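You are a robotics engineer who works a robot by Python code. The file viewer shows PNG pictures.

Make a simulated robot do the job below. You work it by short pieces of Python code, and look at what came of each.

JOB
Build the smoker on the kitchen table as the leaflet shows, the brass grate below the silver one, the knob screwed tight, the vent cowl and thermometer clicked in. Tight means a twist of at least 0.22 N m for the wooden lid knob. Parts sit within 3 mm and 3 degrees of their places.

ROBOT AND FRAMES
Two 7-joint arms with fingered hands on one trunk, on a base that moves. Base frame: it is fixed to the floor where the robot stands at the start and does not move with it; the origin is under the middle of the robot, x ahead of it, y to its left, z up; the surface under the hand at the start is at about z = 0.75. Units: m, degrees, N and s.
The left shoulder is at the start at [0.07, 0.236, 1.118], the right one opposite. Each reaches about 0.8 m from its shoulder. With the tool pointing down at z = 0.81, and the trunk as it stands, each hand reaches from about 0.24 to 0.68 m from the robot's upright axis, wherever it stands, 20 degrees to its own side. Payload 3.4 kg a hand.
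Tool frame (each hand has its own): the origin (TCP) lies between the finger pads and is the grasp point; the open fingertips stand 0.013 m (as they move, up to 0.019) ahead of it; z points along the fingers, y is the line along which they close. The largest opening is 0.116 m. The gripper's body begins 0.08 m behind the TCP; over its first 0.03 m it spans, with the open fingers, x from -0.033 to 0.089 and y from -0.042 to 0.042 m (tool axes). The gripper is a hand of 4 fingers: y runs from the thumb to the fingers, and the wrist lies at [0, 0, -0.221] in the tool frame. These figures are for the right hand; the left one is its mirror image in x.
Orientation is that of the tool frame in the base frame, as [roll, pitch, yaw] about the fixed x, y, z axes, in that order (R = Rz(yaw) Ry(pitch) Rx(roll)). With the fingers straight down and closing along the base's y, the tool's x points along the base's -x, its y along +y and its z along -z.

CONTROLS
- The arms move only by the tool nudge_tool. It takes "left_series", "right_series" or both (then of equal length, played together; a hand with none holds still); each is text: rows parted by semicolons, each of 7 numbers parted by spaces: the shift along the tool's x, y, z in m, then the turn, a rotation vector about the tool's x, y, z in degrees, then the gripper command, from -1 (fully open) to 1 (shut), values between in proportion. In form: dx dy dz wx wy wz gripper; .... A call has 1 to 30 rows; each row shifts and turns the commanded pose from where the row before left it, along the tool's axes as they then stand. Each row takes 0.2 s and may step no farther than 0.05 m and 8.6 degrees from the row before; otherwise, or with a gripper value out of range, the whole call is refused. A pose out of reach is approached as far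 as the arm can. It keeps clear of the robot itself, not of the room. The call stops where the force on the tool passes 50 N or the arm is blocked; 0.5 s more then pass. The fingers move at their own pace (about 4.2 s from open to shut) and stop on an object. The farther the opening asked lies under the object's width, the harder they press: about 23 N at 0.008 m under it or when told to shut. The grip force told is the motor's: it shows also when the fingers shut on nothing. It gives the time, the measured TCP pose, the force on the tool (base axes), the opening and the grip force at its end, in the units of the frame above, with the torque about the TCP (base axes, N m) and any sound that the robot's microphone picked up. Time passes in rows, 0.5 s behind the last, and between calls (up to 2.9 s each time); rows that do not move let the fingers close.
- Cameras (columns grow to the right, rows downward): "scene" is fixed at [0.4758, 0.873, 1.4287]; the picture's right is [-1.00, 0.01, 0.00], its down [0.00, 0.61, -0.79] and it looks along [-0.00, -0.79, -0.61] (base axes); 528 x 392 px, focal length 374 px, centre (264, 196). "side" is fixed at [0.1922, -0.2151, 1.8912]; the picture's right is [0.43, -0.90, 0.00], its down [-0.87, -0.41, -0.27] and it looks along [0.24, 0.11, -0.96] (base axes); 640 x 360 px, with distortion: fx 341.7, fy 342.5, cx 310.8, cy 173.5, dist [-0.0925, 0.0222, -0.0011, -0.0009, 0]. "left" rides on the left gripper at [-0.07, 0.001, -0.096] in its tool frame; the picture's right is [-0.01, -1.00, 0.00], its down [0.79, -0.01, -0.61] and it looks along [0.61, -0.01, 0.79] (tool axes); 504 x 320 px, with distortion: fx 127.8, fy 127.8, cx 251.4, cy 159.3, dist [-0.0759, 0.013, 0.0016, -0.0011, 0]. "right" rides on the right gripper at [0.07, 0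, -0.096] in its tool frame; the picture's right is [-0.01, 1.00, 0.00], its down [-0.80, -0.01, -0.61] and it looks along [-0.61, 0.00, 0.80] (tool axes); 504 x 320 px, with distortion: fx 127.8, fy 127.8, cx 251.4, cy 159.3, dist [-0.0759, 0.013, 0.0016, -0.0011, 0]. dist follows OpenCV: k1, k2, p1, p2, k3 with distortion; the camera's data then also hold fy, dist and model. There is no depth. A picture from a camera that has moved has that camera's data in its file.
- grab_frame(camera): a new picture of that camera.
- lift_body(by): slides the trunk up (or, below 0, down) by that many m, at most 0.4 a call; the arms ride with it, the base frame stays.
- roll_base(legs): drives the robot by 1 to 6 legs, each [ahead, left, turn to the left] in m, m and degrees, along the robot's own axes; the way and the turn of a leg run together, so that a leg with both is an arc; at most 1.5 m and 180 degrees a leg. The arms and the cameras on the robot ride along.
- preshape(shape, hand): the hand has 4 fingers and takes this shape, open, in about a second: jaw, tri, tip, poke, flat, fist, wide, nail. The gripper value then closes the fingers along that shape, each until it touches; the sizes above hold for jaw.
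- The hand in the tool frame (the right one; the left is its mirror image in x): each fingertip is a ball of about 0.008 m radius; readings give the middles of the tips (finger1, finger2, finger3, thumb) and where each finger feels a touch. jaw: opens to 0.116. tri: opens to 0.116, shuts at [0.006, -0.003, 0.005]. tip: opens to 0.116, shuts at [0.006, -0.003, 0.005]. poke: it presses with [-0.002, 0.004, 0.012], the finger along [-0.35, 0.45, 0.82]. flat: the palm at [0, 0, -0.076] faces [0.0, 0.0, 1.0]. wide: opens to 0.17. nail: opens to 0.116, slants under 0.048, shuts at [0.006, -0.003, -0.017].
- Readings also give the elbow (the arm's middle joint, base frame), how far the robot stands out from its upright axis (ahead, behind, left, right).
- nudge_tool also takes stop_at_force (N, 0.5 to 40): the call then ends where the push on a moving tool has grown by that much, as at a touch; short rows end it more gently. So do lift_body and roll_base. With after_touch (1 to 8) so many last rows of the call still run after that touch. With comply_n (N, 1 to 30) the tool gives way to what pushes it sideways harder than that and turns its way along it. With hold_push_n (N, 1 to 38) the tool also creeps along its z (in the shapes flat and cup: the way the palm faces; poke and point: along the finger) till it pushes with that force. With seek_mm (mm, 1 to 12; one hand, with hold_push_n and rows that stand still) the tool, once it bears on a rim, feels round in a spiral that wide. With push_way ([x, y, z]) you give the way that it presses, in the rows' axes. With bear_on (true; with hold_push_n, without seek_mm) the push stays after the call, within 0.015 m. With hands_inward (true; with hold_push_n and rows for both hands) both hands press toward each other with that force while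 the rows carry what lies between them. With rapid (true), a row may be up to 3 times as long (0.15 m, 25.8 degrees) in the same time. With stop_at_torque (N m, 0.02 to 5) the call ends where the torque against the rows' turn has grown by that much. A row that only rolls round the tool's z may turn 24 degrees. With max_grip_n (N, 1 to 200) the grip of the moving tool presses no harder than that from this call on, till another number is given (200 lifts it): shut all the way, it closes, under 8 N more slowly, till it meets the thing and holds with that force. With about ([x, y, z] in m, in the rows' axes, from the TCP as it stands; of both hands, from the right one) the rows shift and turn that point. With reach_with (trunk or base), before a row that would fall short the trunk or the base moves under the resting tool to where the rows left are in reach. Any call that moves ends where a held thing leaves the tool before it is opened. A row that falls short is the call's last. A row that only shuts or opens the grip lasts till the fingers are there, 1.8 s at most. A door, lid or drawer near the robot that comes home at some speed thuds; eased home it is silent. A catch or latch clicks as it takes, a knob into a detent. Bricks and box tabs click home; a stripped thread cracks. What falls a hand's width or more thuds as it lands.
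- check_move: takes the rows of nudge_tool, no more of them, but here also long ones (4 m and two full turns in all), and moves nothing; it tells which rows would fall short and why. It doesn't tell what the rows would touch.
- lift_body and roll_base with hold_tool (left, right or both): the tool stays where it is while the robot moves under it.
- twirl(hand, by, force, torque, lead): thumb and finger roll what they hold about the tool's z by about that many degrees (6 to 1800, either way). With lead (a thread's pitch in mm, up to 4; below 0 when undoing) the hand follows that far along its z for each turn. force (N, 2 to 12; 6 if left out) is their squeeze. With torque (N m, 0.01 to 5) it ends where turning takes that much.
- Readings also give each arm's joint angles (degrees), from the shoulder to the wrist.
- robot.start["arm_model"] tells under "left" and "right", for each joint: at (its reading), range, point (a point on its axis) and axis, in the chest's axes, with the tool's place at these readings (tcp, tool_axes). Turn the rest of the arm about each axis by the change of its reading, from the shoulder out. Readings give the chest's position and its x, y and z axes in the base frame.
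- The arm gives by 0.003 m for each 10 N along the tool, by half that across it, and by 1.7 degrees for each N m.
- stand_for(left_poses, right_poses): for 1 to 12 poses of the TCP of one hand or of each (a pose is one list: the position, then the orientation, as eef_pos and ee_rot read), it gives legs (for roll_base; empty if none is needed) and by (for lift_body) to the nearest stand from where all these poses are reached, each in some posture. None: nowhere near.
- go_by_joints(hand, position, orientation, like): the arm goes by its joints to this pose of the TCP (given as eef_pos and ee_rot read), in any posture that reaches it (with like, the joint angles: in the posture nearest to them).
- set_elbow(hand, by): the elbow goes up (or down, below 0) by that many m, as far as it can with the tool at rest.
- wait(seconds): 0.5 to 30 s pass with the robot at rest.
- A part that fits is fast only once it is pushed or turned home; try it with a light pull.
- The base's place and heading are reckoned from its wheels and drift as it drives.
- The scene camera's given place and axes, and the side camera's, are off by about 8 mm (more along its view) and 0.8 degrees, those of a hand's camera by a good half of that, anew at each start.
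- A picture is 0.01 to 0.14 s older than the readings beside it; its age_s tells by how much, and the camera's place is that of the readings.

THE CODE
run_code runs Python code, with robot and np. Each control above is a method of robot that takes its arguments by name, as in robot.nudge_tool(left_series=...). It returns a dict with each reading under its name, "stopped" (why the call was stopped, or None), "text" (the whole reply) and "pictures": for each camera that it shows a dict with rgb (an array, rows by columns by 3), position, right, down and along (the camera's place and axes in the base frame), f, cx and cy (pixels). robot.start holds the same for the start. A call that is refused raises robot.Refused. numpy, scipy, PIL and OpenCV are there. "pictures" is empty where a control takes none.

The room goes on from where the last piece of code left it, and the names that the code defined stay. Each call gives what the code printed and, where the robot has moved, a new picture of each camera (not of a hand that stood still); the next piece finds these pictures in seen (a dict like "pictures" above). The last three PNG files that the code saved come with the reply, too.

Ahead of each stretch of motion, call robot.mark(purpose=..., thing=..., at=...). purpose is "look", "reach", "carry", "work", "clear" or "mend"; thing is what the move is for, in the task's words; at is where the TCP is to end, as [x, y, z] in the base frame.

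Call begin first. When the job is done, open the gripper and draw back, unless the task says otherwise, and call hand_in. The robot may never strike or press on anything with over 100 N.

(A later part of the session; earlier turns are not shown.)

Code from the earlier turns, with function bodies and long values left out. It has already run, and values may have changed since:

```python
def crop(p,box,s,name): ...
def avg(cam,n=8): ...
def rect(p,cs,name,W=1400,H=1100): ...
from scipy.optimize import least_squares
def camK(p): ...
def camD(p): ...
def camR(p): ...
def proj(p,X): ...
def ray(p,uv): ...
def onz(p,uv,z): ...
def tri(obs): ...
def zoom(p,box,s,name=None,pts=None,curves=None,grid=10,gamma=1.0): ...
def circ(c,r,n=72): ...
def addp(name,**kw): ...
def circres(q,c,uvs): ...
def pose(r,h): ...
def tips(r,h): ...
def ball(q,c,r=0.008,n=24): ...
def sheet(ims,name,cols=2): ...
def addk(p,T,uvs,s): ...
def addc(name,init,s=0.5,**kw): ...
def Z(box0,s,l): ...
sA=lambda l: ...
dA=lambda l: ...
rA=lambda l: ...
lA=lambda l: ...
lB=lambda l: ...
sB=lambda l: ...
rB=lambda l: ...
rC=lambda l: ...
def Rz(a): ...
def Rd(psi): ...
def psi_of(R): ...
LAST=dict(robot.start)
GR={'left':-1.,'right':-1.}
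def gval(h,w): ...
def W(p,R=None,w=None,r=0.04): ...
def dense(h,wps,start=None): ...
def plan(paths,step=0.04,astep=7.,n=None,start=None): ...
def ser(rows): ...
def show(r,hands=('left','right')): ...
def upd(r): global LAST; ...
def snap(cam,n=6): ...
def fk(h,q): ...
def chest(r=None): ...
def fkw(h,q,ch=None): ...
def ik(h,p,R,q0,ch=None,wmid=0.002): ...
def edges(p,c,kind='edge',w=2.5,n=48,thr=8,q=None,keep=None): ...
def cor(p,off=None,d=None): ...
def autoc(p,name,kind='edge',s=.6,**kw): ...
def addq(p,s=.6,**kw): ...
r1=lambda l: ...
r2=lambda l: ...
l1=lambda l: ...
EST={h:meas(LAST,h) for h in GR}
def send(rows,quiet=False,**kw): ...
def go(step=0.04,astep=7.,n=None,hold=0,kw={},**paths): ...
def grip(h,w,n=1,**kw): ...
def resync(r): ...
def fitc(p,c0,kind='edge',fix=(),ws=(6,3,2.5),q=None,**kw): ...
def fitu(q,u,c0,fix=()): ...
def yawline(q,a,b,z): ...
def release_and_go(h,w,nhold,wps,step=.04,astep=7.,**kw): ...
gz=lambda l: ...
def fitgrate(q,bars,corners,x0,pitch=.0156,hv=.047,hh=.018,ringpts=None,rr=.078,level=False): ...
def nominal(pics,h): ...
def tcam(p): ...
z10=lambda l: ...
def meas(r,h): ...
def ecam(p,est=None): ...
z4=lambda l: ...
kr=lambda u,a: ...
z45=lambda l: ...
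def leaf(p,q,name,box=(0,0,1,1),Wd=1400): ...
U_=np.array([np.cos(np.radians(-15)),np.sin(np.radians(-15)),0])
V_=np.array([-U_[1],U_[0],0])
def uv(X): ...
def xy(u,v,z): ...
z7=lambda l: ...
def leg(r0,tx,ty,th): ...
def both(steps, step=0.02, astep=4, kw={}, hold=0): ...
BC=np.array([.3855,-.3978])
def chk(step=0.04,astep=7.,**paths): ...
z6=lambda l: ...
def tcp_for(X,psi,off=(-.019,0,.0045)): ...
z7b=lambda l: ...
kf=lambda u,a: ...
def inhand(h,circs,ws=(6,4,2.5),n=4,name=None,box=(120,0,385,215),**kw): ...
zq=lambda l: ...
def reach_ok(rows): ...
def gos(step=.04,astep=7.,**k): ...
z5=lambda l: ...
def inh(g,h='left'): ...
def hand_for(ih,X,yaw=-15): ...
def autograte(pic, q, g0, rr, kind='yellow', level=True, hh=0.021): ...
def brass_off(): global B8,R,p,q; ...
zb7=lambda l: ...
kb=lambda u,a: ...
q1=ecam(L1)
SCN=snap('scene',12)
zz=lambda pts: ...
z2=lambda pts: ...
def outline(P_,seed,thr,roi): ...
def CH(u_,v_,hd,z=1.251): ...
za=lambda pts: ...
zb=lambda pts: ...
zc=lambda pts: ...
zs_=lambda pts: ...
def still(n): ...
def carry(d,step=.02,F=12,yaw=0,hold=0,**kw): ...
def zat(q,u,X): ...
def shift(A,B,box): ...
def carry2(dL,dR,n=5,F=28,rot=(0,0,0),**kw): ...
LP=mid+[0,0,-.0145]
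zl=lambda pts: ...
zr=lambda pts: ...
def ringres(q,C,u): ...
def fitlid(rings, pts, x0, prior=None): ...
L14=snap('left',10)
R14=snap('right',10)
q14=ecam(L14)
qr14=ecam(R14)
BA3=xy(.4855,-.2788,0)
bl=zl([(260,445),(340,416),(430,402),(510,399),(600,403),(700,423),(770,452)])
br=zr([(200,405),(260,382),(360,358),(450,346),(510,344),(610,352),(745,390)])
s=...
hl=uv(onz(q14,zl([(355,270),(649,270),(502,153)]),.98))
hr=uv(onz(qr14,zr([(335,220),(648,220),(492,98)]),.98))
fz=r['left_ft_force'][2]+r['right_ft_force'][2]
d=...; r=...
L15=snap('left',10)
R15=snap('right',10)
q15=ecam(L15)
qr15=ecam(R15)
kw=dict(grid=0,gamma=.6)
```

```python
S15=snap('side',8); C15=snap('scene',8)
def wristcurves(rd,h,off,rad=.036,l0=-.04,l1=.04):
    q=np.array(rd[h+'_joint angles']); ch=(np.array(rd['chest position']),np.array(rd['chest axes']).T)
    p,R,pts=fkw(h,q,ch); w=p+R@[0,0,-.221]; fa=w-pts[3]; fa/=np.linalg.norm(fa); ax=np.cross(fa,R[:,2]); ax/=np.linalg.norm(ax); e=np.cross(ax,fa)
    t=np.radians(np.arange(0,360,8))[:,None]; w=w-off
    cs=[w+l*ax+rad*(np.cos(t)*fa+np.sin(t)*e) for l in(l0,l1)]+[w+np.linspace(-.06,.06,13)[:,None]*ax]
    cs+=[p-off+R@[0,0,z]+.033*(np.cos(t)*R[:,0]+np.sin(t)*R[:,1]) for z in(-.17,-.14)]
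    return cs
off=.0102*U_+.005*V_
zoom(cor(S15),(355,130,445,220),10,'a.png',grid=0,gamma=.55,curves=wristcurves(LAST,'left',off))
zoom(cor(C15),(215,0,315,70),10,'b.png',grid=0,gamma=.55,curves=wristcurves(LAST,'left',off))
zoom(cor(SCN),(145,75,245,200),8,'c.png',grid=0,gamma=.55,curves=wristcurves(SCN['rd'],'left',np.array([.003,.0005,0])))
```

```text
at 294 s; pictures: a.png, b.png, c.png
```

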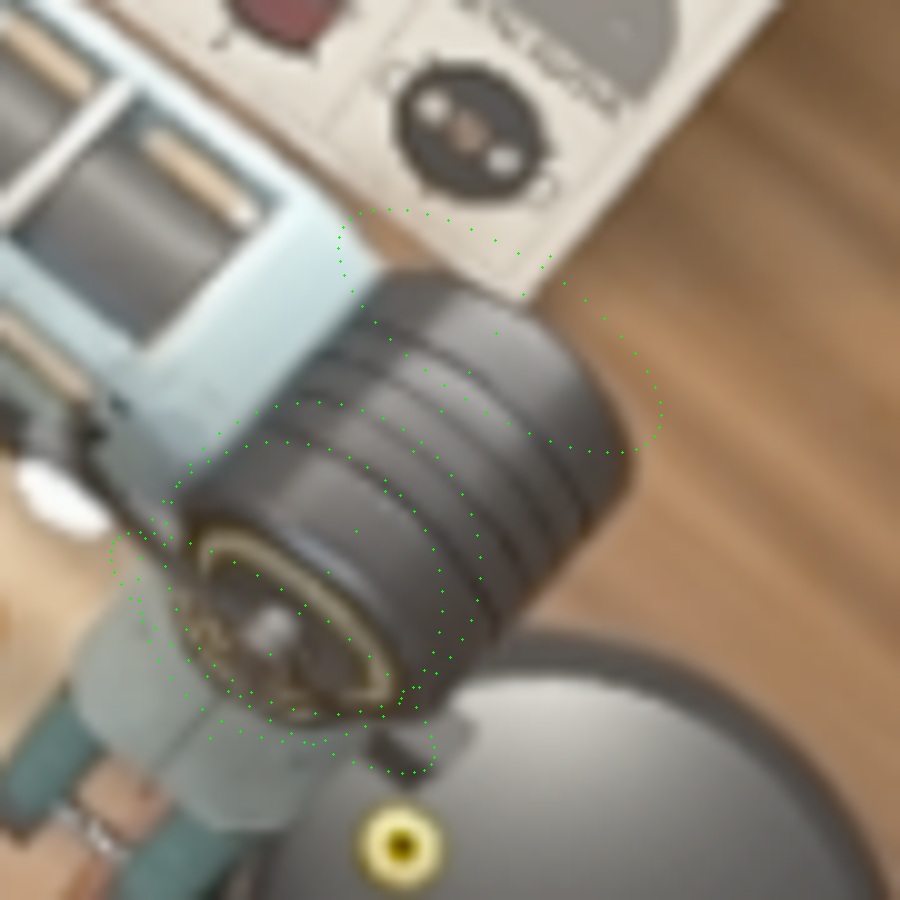

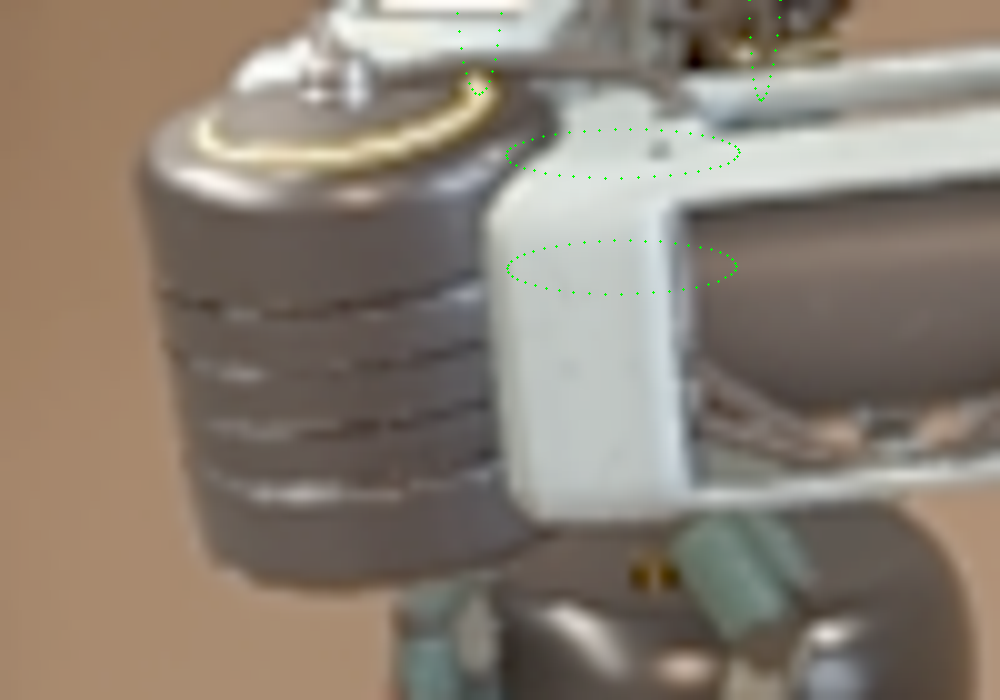

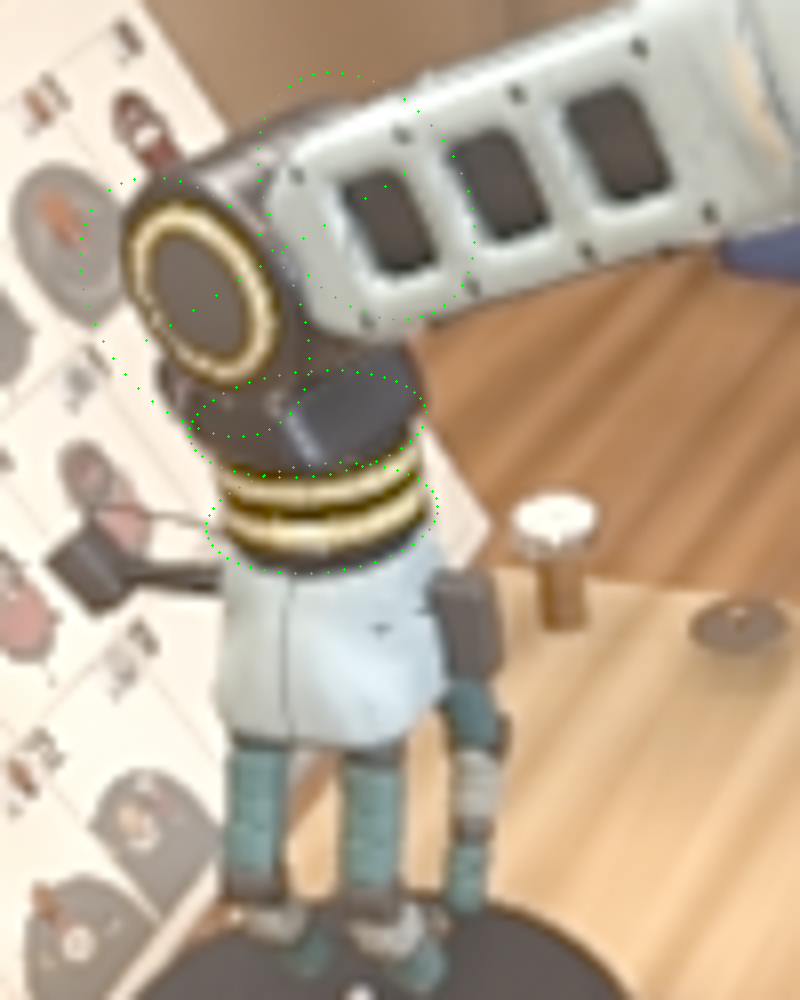

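```python
SP={}
for nm,u0,z,rr in(('dial',.681,.81,.0175),('washer',.602,.769,.022),('knob',.528,.788,.0165),('cowl',.446,.772,.017)):
    c,u,m=fitc(L15,[*xy(u0,-.099,z),rr],fix=(2,),q=q15,ws=(4,3,2)); SP[nm]=c; print(nm,uv(c[:3]),c[3].round(4),round(m,2),len(u))
WS=SP['washer'][:3]
pL,pR=EST['left'][0],EST['right'][0]
robot.mark(purpose='clear',thing='lid',at=list(pL+.022*V_))
r=go(step=.005,left=[W(pL+.022*V_,EST['left'][1])],right=[W(pR-.022*V_,EST['right'][1])])
for h in EST: EST[h]=meas(r,h)
pL,pR=EST['left'][0],EST['right'][0]; print(uv(pL),uv(pR))
robot.mark(purpose='reach',thing='washer',at=[WS[0],WS[1],.772])
r=gos(left=[W(xy(.50,-.105,1.035),70,.042,r=.03),W(xy(.60,-.08,1.0),5,r=.06),W(np.r_[WS[:2],.90],-15,r=.04),W(np.r_[WS[:2],.815],-15)],
      right=[W(xy(.47,-.455,1.06),85,.02,r=.03),W(xy(.416,-.465,1.10),165)],astep=8)
W1=snap('left',8); qw1=ecam(W1); R16=snap('right',10); qr16=ecam(R16)
zoom(qw1,(170,40,340,200),7,'a.png',grid=0,curves=[circ(WS,.022,60)])
zoom(qr16,(0,0,260,200),5,'b.png',grid=0,gamma=.7,pts=[BA3+[0,0,1.059],BA3+[0,0,1.072]])
S16=snap('side',10); zoom(cor(S16),(345,175,475,290),9,'c.png',grid=0,gamma=.7)
```

```text
dial [[ 0.6791 -0.0966  0.81  ]] 0.017 0.4 48
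washer [[ 0.5988 -0.0975  0.769 ]] 0.0225 0.08 48
knob [[ 0.5239 -0.0978  0.788 ]] 0.0176 0.17 45
cowl [[ 0.4415 -0.0987  0.772 ]] 0.0166 0.37 43
  miss mm left [-1.4 -6.  -0.9]
  miss mm right [2.7 9.5 1.8]
t 296.2 stopped: None
  left [ 0.4291 -0.2723  1.024 ] psi 75.0 z [-0.017 -0.008 -1.   ] F [0.0, -0.1, -0.3] T [0.0, -0.01, 0.01] w 0.0684 gf 0.1 q [81.4, 35.7, -81.9, 112.8, -94.6, 94.9, 91.4]
  right [ 0.3652 -0.5172  1.0269] psi 75.9 z [-0.013  0.014 -1.   ] F [-0.3, -0.6, -0.4] T [0.04, 0.0, -0.01] w 0.0687 gf 0.1 q [77.6, 42.6, -75.4, 101.5, -96.9, 98.1, 41.4]
   left joints allow a turn about the tool's z of : [260.0, -80.0]
   right joints allow a turn about the tool's z of : [130.0, -210.0]
[[ 0.4846 -0.1524  1.0244]] [[ 0.487 -0.405  1.027]]
  miss mm left [0.2 0.5 0.5]
  miss mm right [-1.2  0.1 -1.1]
t 300.2 stopped: None
  left [ 0.5535 -0.2491  0.8158] psi -14.8 z [-0.003  0.003 -1.   ] F [-0.1, -0.4, -0.3] T [0.02, -0.02, 0.03] w 0.0421 gf 0.0 q [64.9, 32.5, -91.9, 77.6, -108.1, 70.8, -26.3]
  right [ 0.2809 -0.5571  1.0985] psi 165.0 z [ 0.     0.002 -1.   ] F [-0.1, -0.9, 0.4] T [-0.01, 0.02, -0.02] w 0.0187 gf 0.1 q [81.2, 60.8, -67.1, 116.7, -87.2, 105.3, -49.6]
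   left joints allow a turn about the tool's z of : [140.0, -200.0]
   right joints allow a turn about the tool's z of : [220.0, -120.0]
at 300 s; pictures: scene, right, left, side, a.png, b.png, c.png
```

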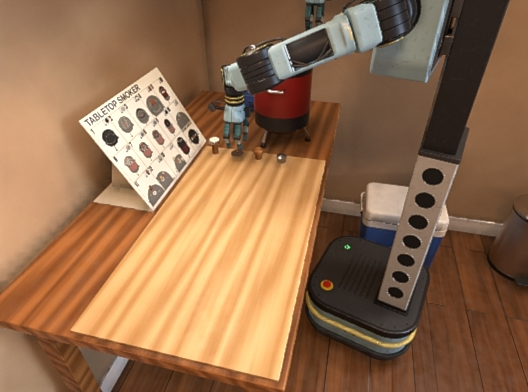

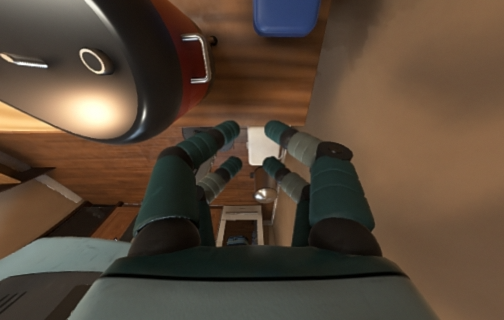

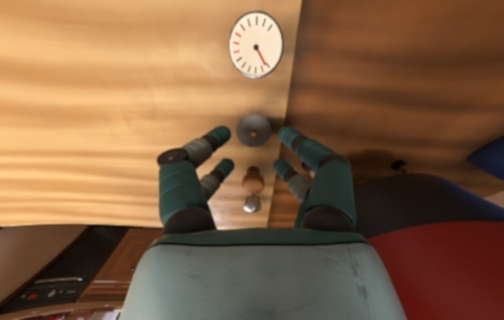

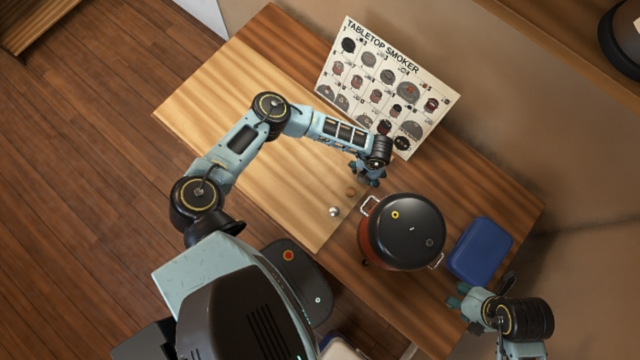

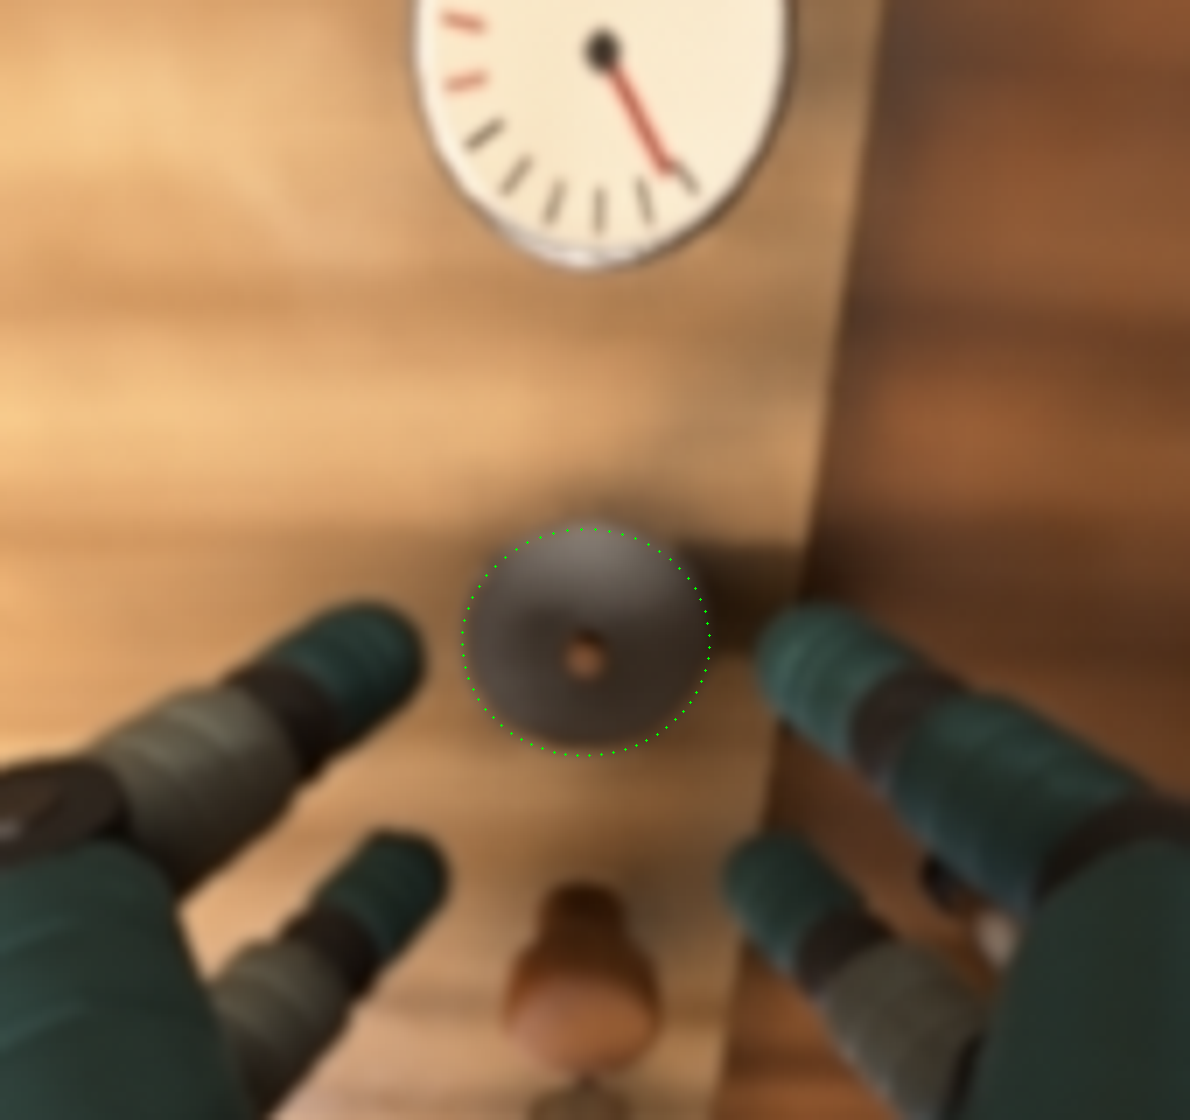

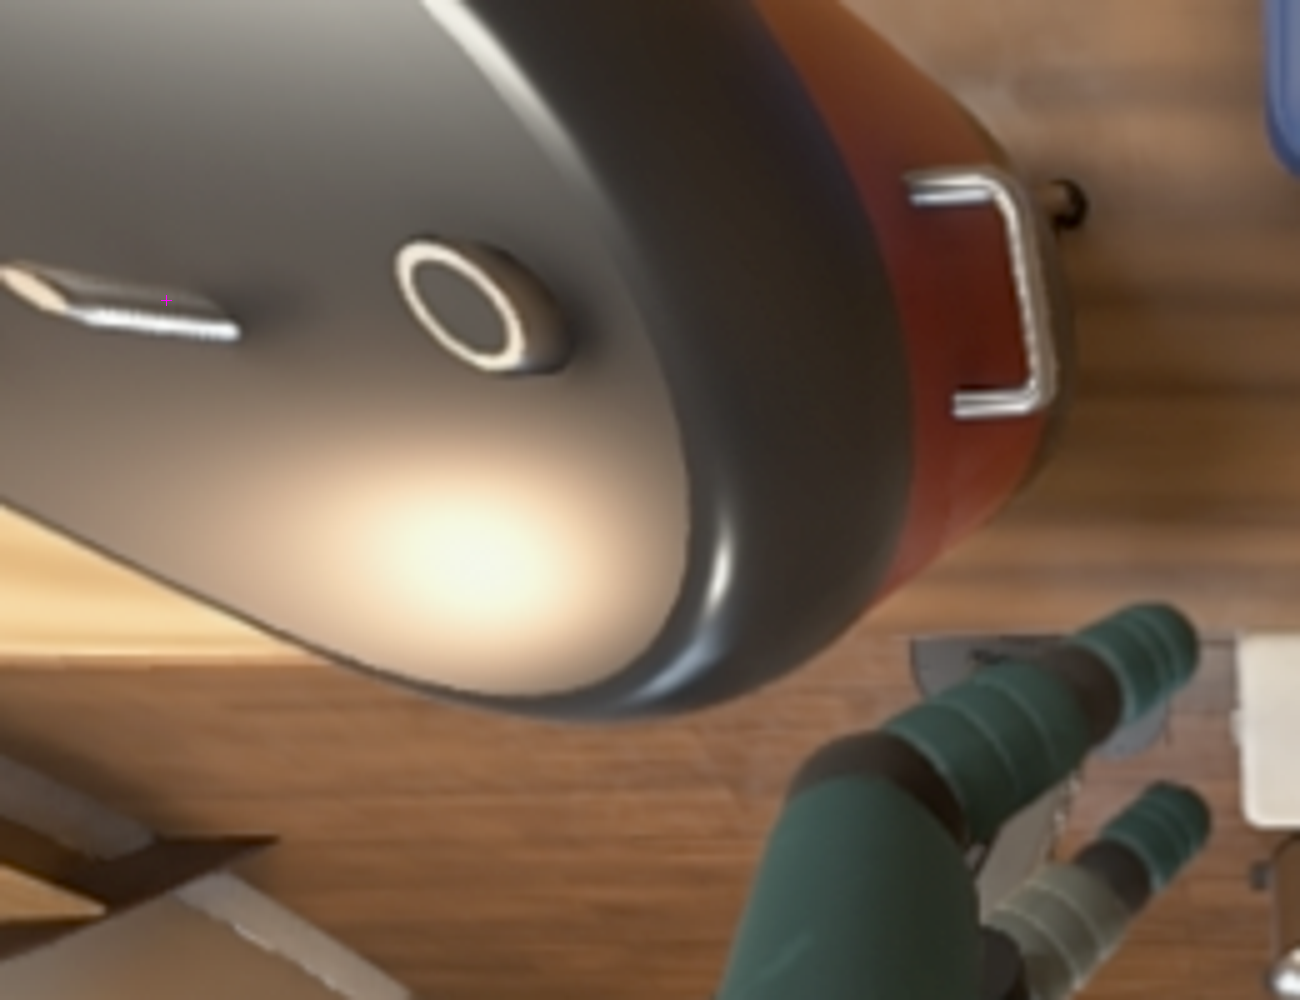

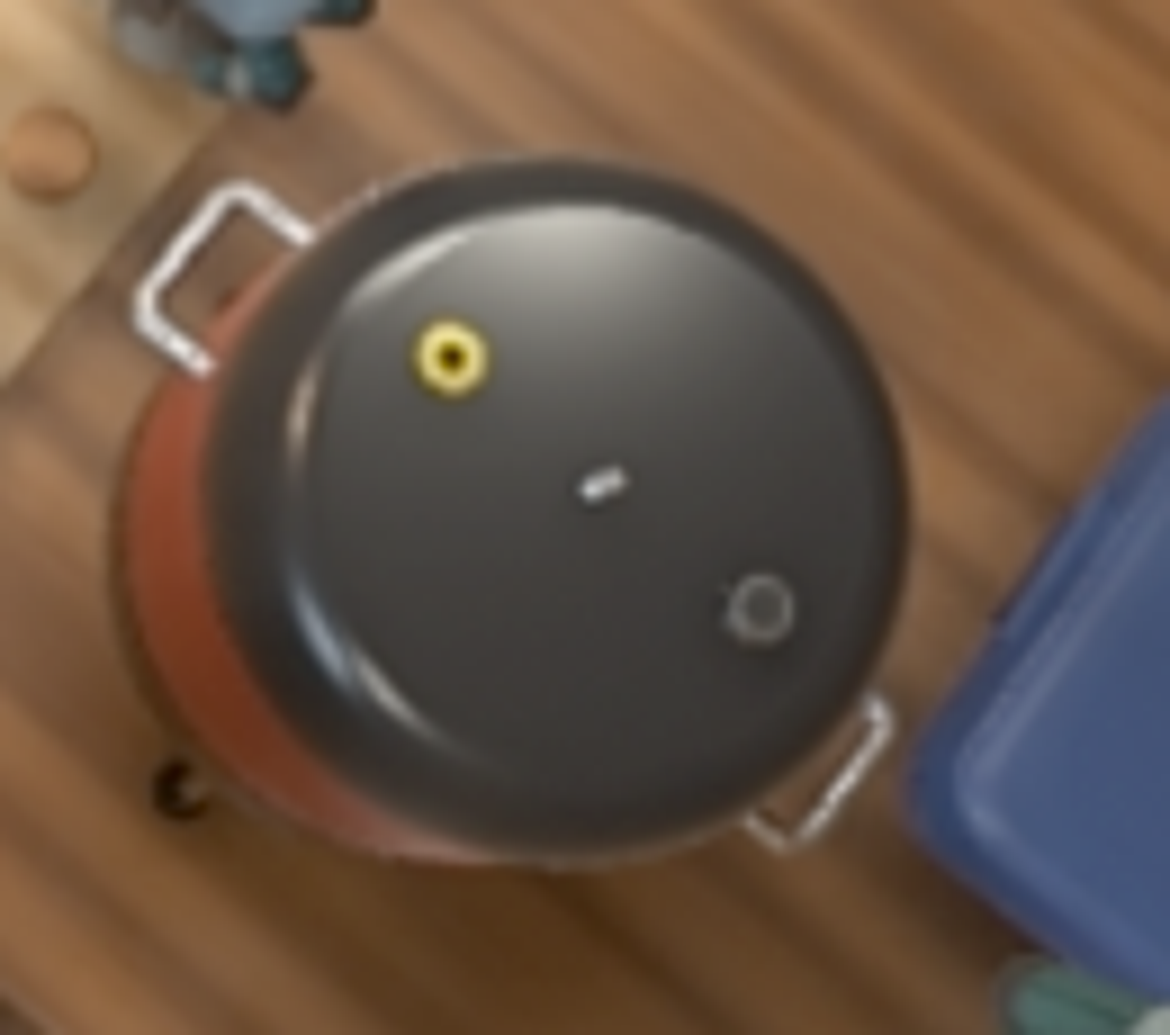

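```python
qs=cor(S16); g,v=onz(qs,Z((345,175),9,[(452,357),(759,608)]),1.067); print('lid side',uv((g+v)/2),np.linalg.norm(g-v),np.degrees(np.arctan2(*(g-v)[[1,0]]))-90,uv(np.r_[BC[:2],0]))
for z in(.764,.767,.770):
    c,u,m=fitc(W1,[*WS[:2],z,.022],fix=(2,),q=qw1,ws=(3,2,1.5)); c0,u0,m0=fitc(L15,[*WS[:2],z,.022],fix=(2,),q=q15,ws=(3,2,1.5))
    top=Z((370,95),9,[(553,345),(575,378),(620,378),(700,350),(800,285),(862,222),(855,185),(800,174),(720,195),(630,250),(580,300)])
    c1=fitu(q1,top,[*WS[:2],z,.022],fix=(2,))
    print(z,'W1',uv(c[:3]),c[3].round(4),round(m,2),len(u),'L15',uv(c0[:3]),c0[3].round(4),'L1',uv(c1[:3]),c1[3].round(4))
# thickness and peg from the low side view
for z in (.767,):
    c1=fitu(q1,top,[*WS[:2],z,.022],fix=(2,))
    print('peg top',zat(q1,Z((370,95),9,[(730,298)])[0],c1[:3]))
    zoom(q1,(410,100,480,150),15,'a.png',grid=0,curves=[circ(c1[:3],c1[3],60),circ(c1[:3]-[0,0,.003],c1[3],60)])
print(LAST['left_fingertips'],uv(EST['left'][0]))
zoom(qw1,(215,0,300,225),5,'b.png',grid=0,gamma=.8)
C16=snap('scene',10); zoom(cor(C16),(200,115,300,175),13,'c.png',grid=0,gamma=.9)
```

```text
lid side [[ 0.4746 -0.2857  1.067 ]] 0.1029162252738004 -15.341410891216597 [[ 0.4753 -0.2845  0.    ]]
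  fit [ 0.5461 -0.2594  0.764   0.0217] rms px 0.23
0.764 W1 [[ 0.5974 -0.0976  0.764 ]] 0.0226 0.1 47 L15 [[ 0.6004 -0.0975  0.764 ]] 0.0228 L1 [[ 0.5947 -0.1092  0.764 ]] 0.0217
  fit [ 0.5486 -0.2545  0.767   0.0213] rms px 0.23
0.767 W1 [[ 0.5988 -0.0976  0.767 ]] 0.0222 0.1 47 L15 [[ 0.5994 -0.0975  0.767 ]] 0.0226 L1 [[ 0.5957 -0.1039  0.767 ]] 0.0213
  fit [ 0.551  -0.2496  0.77    0.021 ] rms px 0.23
0.77 W1 [[ 0.6002 -0.0975  0.77  ]] 0.0217 0.1 47 L15 [[ 0.5984 -0.0976  0.77  ]] 0.0225 L1 [[ 0.5968 -0.0985  0.77  ]] 0.021
  fit [ 0.5486 -0.2545  0.767   0.0213] rms px 0.23
peg top [ 0.5481 -0.2543  0.7727]
[[-0.0192, 0.0288, 0.0041], [0.0185, 0.0281, 0.0039], [0.0191, -0.0289, 0.0051], [-0.019, -0.0292, 0.0048]] [[ 0.5988 -0.0973  0.8152]]
at 300 s; pictures: a.png, b.png, c.png
```

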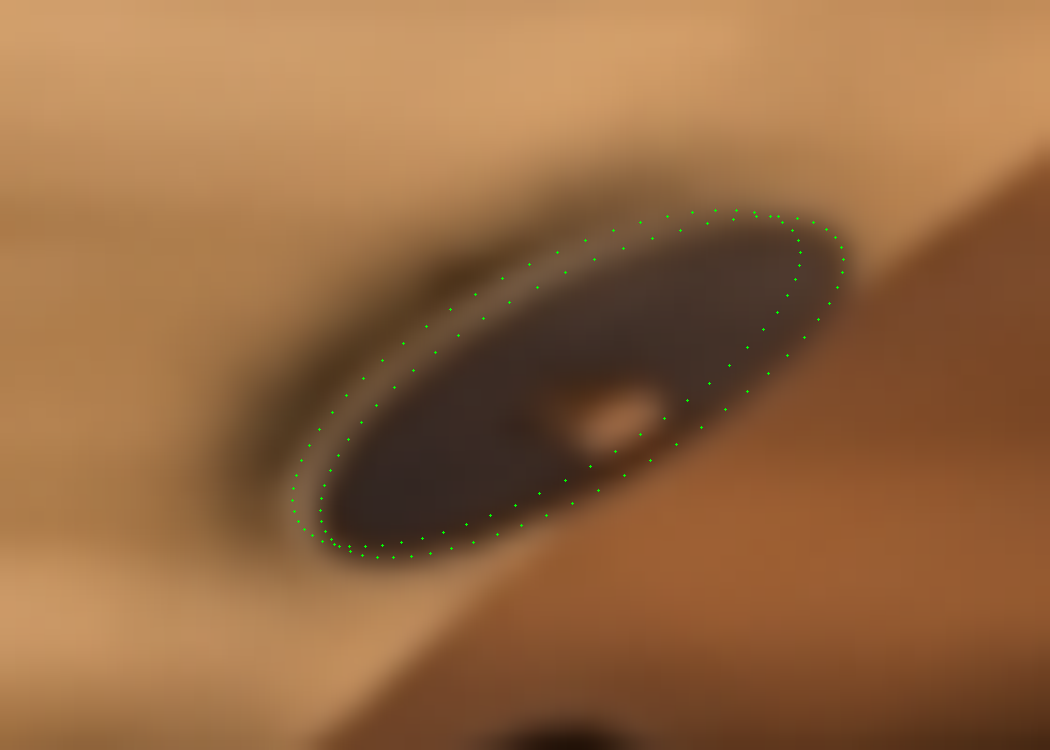

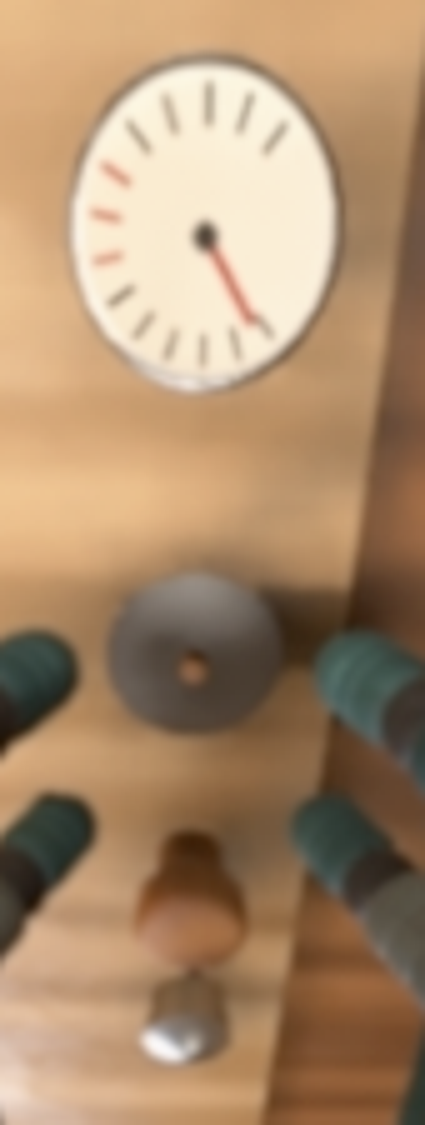

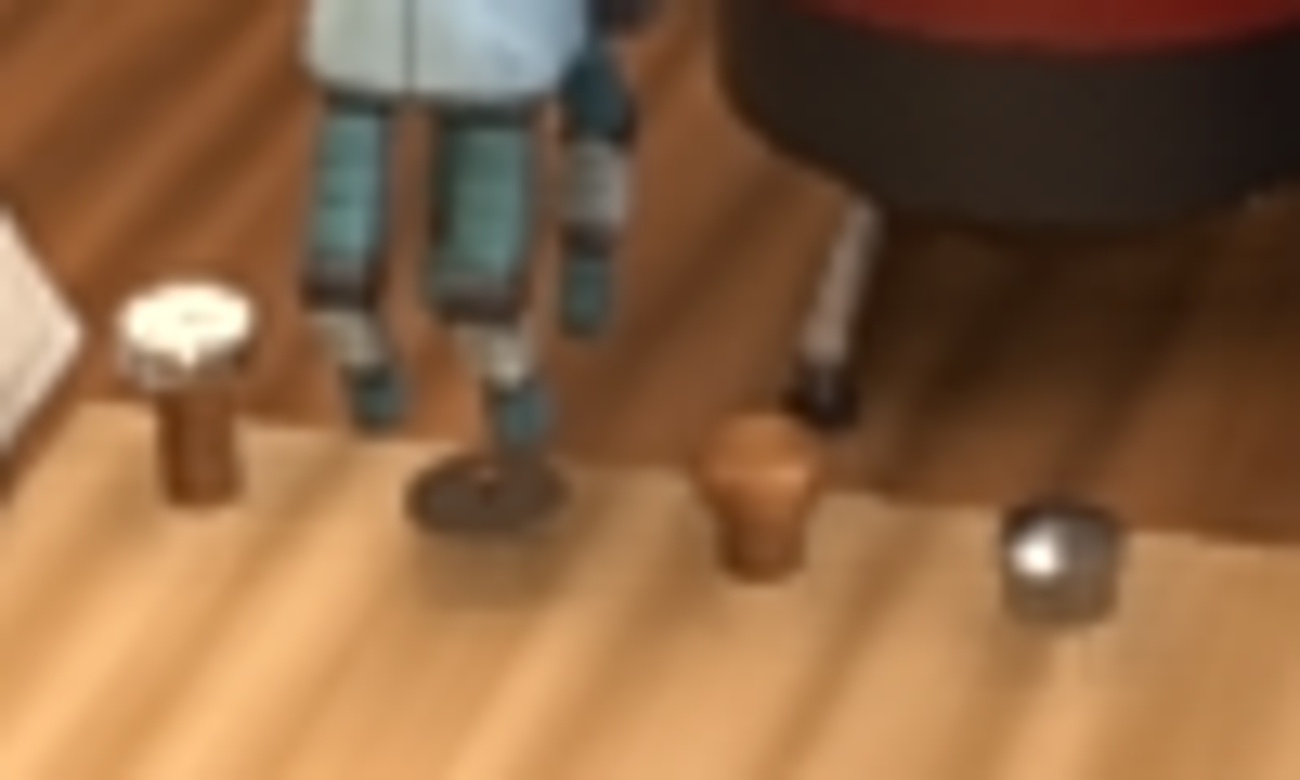

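```python
WS=xy(.5992,-.0975,.7675)
r=go(step=.012,left=[W(np.r_[WS[:2],.778],-15,.038)])
r=go(step=.002,left=[W(np.r_[WS[:2],.7712],-15,.038)],kw=dict(stop_at_force=2))
W2=snap('left',8); qw2=ecam(W2)
p,R=EST['left']
for z in(.766,.7675,.769):
    c,u,m=fitc(W2,[*WS[:2],z,.022],fix=(2,),q=qw2,ws=(3,2,1.5),keep=lambda u,a:abs(u[0]-253)<14 or 150<u[1]<158); print(z,R.T@(c[:3]-p),c[3],m,len(u))
zoom(qw2,(190,100,320,200),9,'a.png',grid=0,gamma=.7,curves=[circ(WS,.022,60)])
zoom(cor(snap('scene',8)),(200,115,300,175),13,'c.png',grid=0,gamma=.9)
```

```text
miss mm left [-0.7  1.2  0.8]
t 302.0 stopped: None
  left [ 0.553  -0.2473  0.7786] psi -14.8 z [-0.003  0.003 -1.   ] F [0.2, -0.2, -0.5] T [0.01, 0.0, 0.01] w 0.0363 gf 0.1 q [61.5, 29.4, -92.9, 71.1, -109.2, 66.6, -28.5]
   left joints allow a turn about the tool's z of : [140.0, -210.0]
  miss mm left [1.5 0.1 2.3]
t 303.8 stopped: stopped in row 6 (left hand): the force on the tool changed by as much as was asked; the commanded pose now lies on the row's line, as far along as the tool got
  left [ 0.5547 -0.25    0.7731] psi -14.8 z [-0.003  0.003 -1.   ] F [0.7, -0.2, 0.2] T [0.03, -0.03, -0.01] w 0.039 gf 0.0 q [61.1, 28.8, -93.0, 69.9, -109.3, 66.0, -29.0]
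   left joints allow a turn about the tool's z of : [140.0, -210.0]
   stopped in row 6 (left hand) : the force on the tool changed by as much as was asked; the commanded pose now lies on the row's line, as far along as the tool got
0.766 [ 0.0035 -0.0015  0.0075] 0.02264197372603381 0.10537360935224674 26
0.7675 [ 0.0025 -0.0014  0.006 ] 0.022330332484793634 0.1098693910761912 26
0.769 [ 0.0015 -0.0013  0.0045] 0.022007635215467527 0.10138941010884081 26
at 304 s; pictures: scene, left, side, a.png, c.png
```

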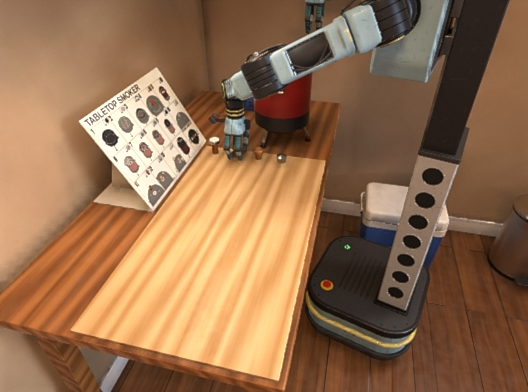

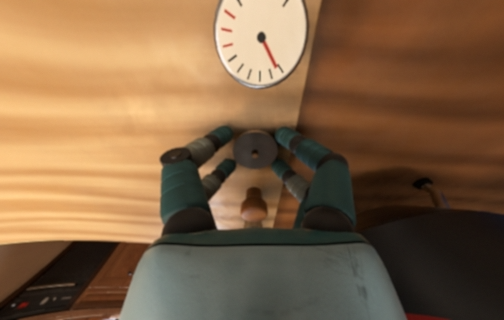

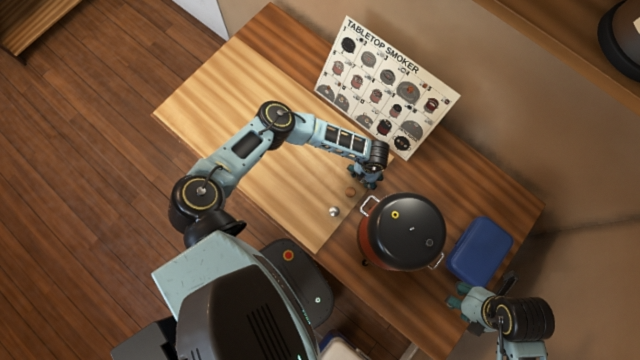

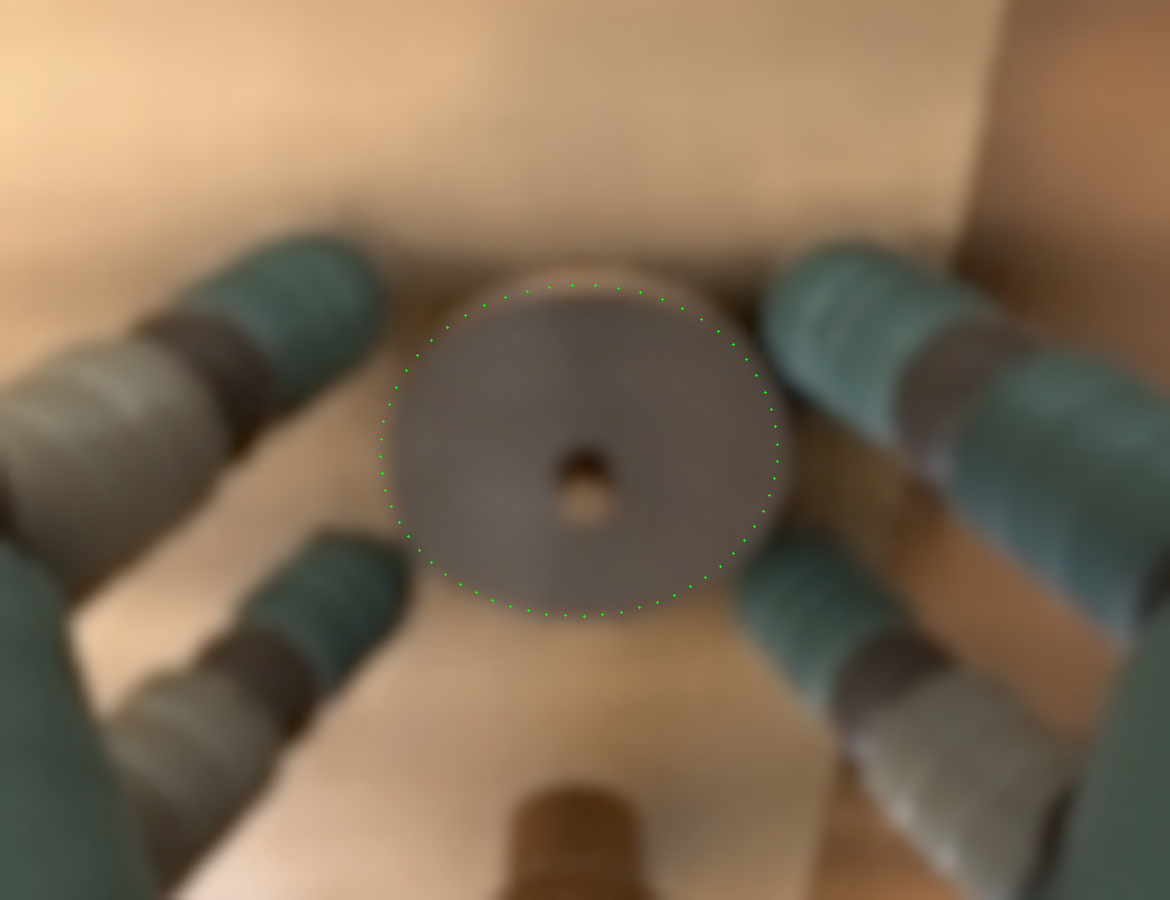

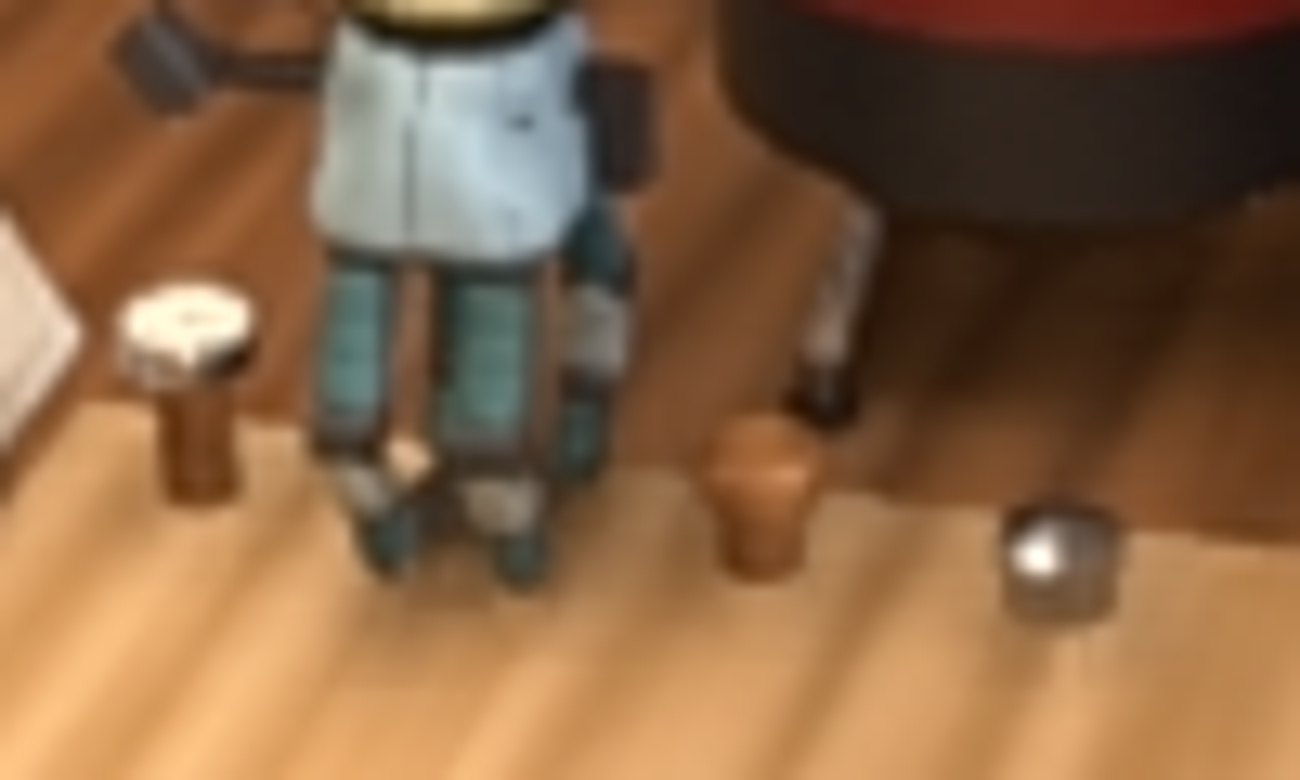

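```python
g1=gval('left',.022)
rows=np.array([[.0012,-.0013,0,0,0,0,GR['left']],[0,0,.0007,0,0,0,GR['left']],[0,0,0,0,0,0,g1],[0,0,0,0,0,0,g1],[0,0,0,0,0,0,g1]])
r=send({'left':rows},max_grip_n=6)
print(r['left_fingertips'])
W3=snap('left',8); qw3=ecam(W3)
zoom(qw3,(190,100,320,200),9,'a.png',grid=0,gamma=.7,curves=[circ(WS,.022,60)])
```

```text
miss mm left [-1.6  0.7 -0.2]
t 305.6 stopped: None
  left [ 0.5525 -0.2498  0.7722] psi -14.8 z [-0.003  0.003 -1.   ] F [1.1, 0.5, -0.5] T [-0.03, -0.03, -0.02] w 0.0292 gf 4.4 q [61.0, 28.7, -93.1, 70.0, -109.4, 66.0, -28.7]
   left_mean force : [0.2, 0.25, -0.38]
   left_touch : [[-0.0147, 0.0168, 0.0035], [0.0129, 0.0169, 0.0046], [0.014, -0.0149, 0.0031], [-0.0155, -0.0166, 0.0044]]
   right_mean force : [0.07, -0.12, -0.03]
   left joints allow a turn about the tool's z of : [140.0, -210.0]
[[-0.0188, 0.0205, 0.0048], [0.0191, 0.0197, 0.0041], [0.0195, -0.018, 0.0031], [-0.0195, -0.0222, 0.0049]]
at 306 s; pictures: scene, left, side, a.png
```

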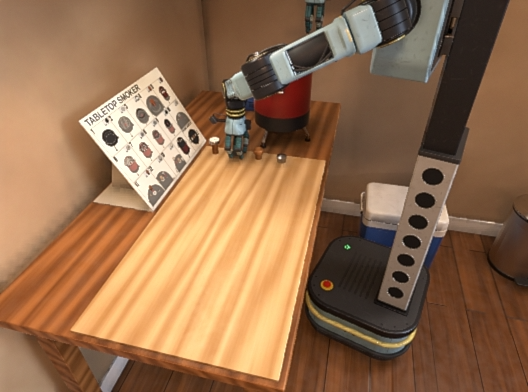

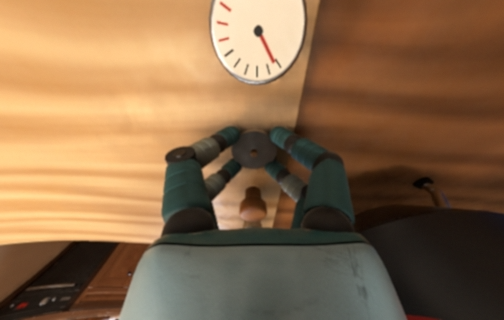

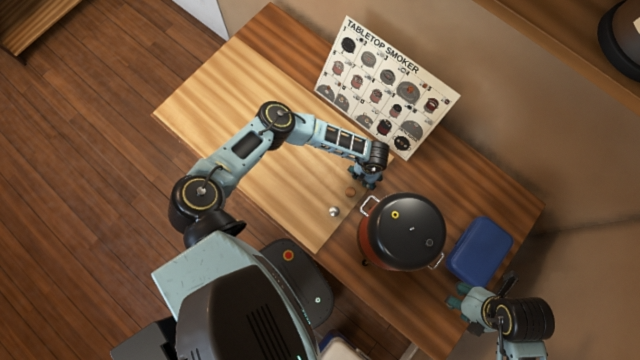

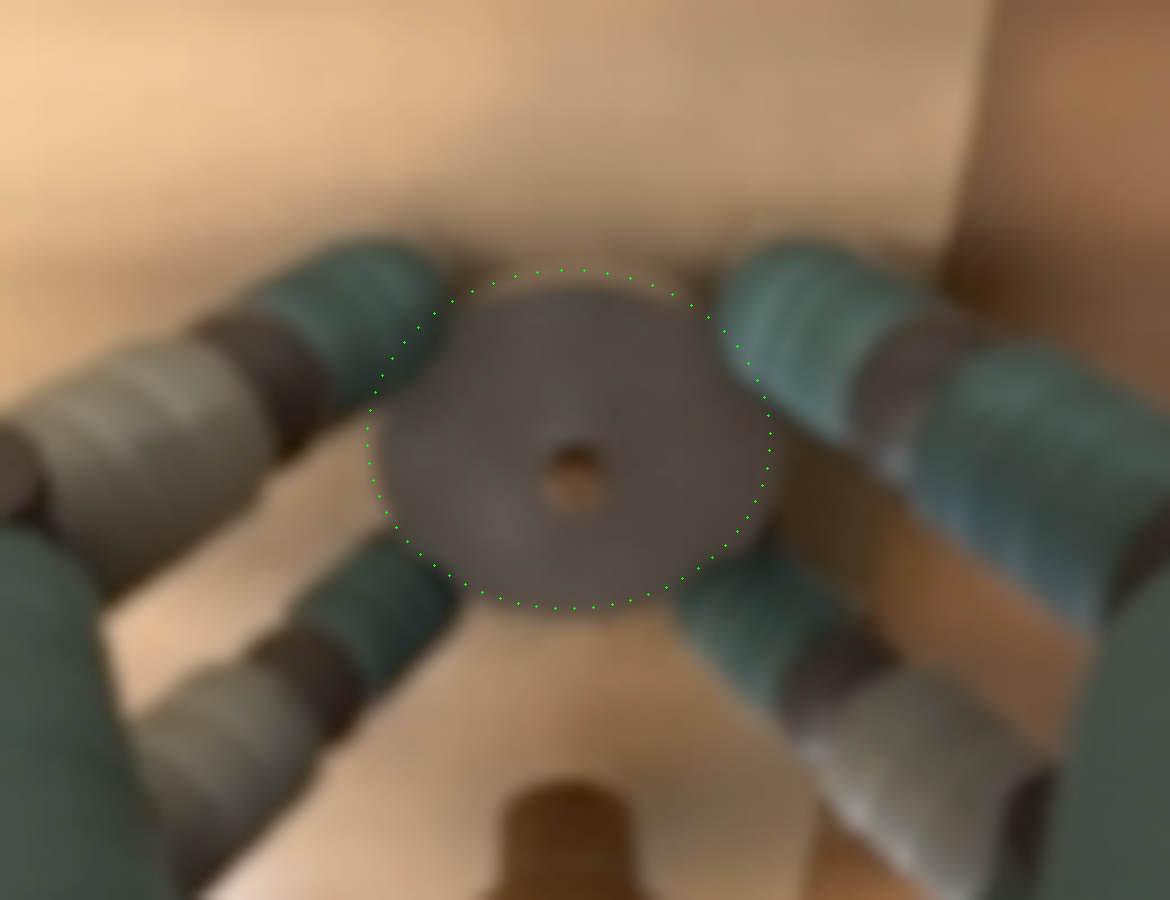

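```python
STUD=xy(.485,-.2805,1.059)
robot.mark(purpose='carry',thing='washer',at=list(STUD+[0,0,.014]))
p,R=EST['left']
r=go(step=.005,left=[W(p+[0,0,.016],-15)])
t=r.get('left_touch')
if t and all(x is not None for x in t) and not r['stopped']:
    r=gos(step=.03,left=[W(np.r_[WS[:2],.90],-15,r=.04),W(xy(.60,-.09,1.115),-15,r=.06),W(STUD+[0,0,.056],-15,r=.012),W(STUD+[0,0,.036],-15)])
W4=snap('left',10); qw4=ecam(W4)
zoom(qw4,(170,30,340,200),7,'a.png',grid=0,gamma=.7,curves=[circ(STUD,.075,60)],pts=[STUD,STUD+[0,0,.013]])
R17=snap('right',8); zoom(ecam(R17),(0,0,200,150),6,'b.png',grid=0,gamma=.7)
```

```text
miss mm left [ 0.4  0.7 -0.3]
t 307.4 stopped: None
  left [ 0.5533 -0.2491  0.7887] psi -15.2 z [ 0.002 -0.004 -1.   ] F [-0.4, 0.4, 0.1] T [-0.01, 0.03, 0.0] w 0.0292 gf 3.9 q [62.3, 30.6, -92.8, 73.8, -109.6, 67.3, -27.5]
   left_touch : [[-0.0137, 0.017, 0.0038], [0.0142, 0.0174, 0.0042], [0.0144, -0.0147, 0.0041], [-0.0148, -0.0173, 0.0043]]
   left joints allow a turn about the tool's z of : [140.0, -220.0]
  miss mm left [-2.5  0.8 -1.3]
t 312.0 stopped: None
  left [ 0.3936 -0.3959  1.0933] psi -15.2 z [ 0.002 -0.004 -1.   ] F [-1.1, -1.0, -0.3] T [0.01, 0.0, 0.02] w 0.0292 gf 4.2 q [90.9, 7.8, -79.7, 86.3, -90.3, 100.3, 3.2]
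   left_touch : [[-0.0143, 0.0167, 0.0042], [0.0139, 0.0165, 0.0036], [0.0144, -0.0148, 0.0033], [-0.0139, -0.0164, 0.0045]]
   left joints allow a turn about the tool's z of : [170.0, -170.0]
at 312 s; pictures: scene, left, side, a.png, b.png
```

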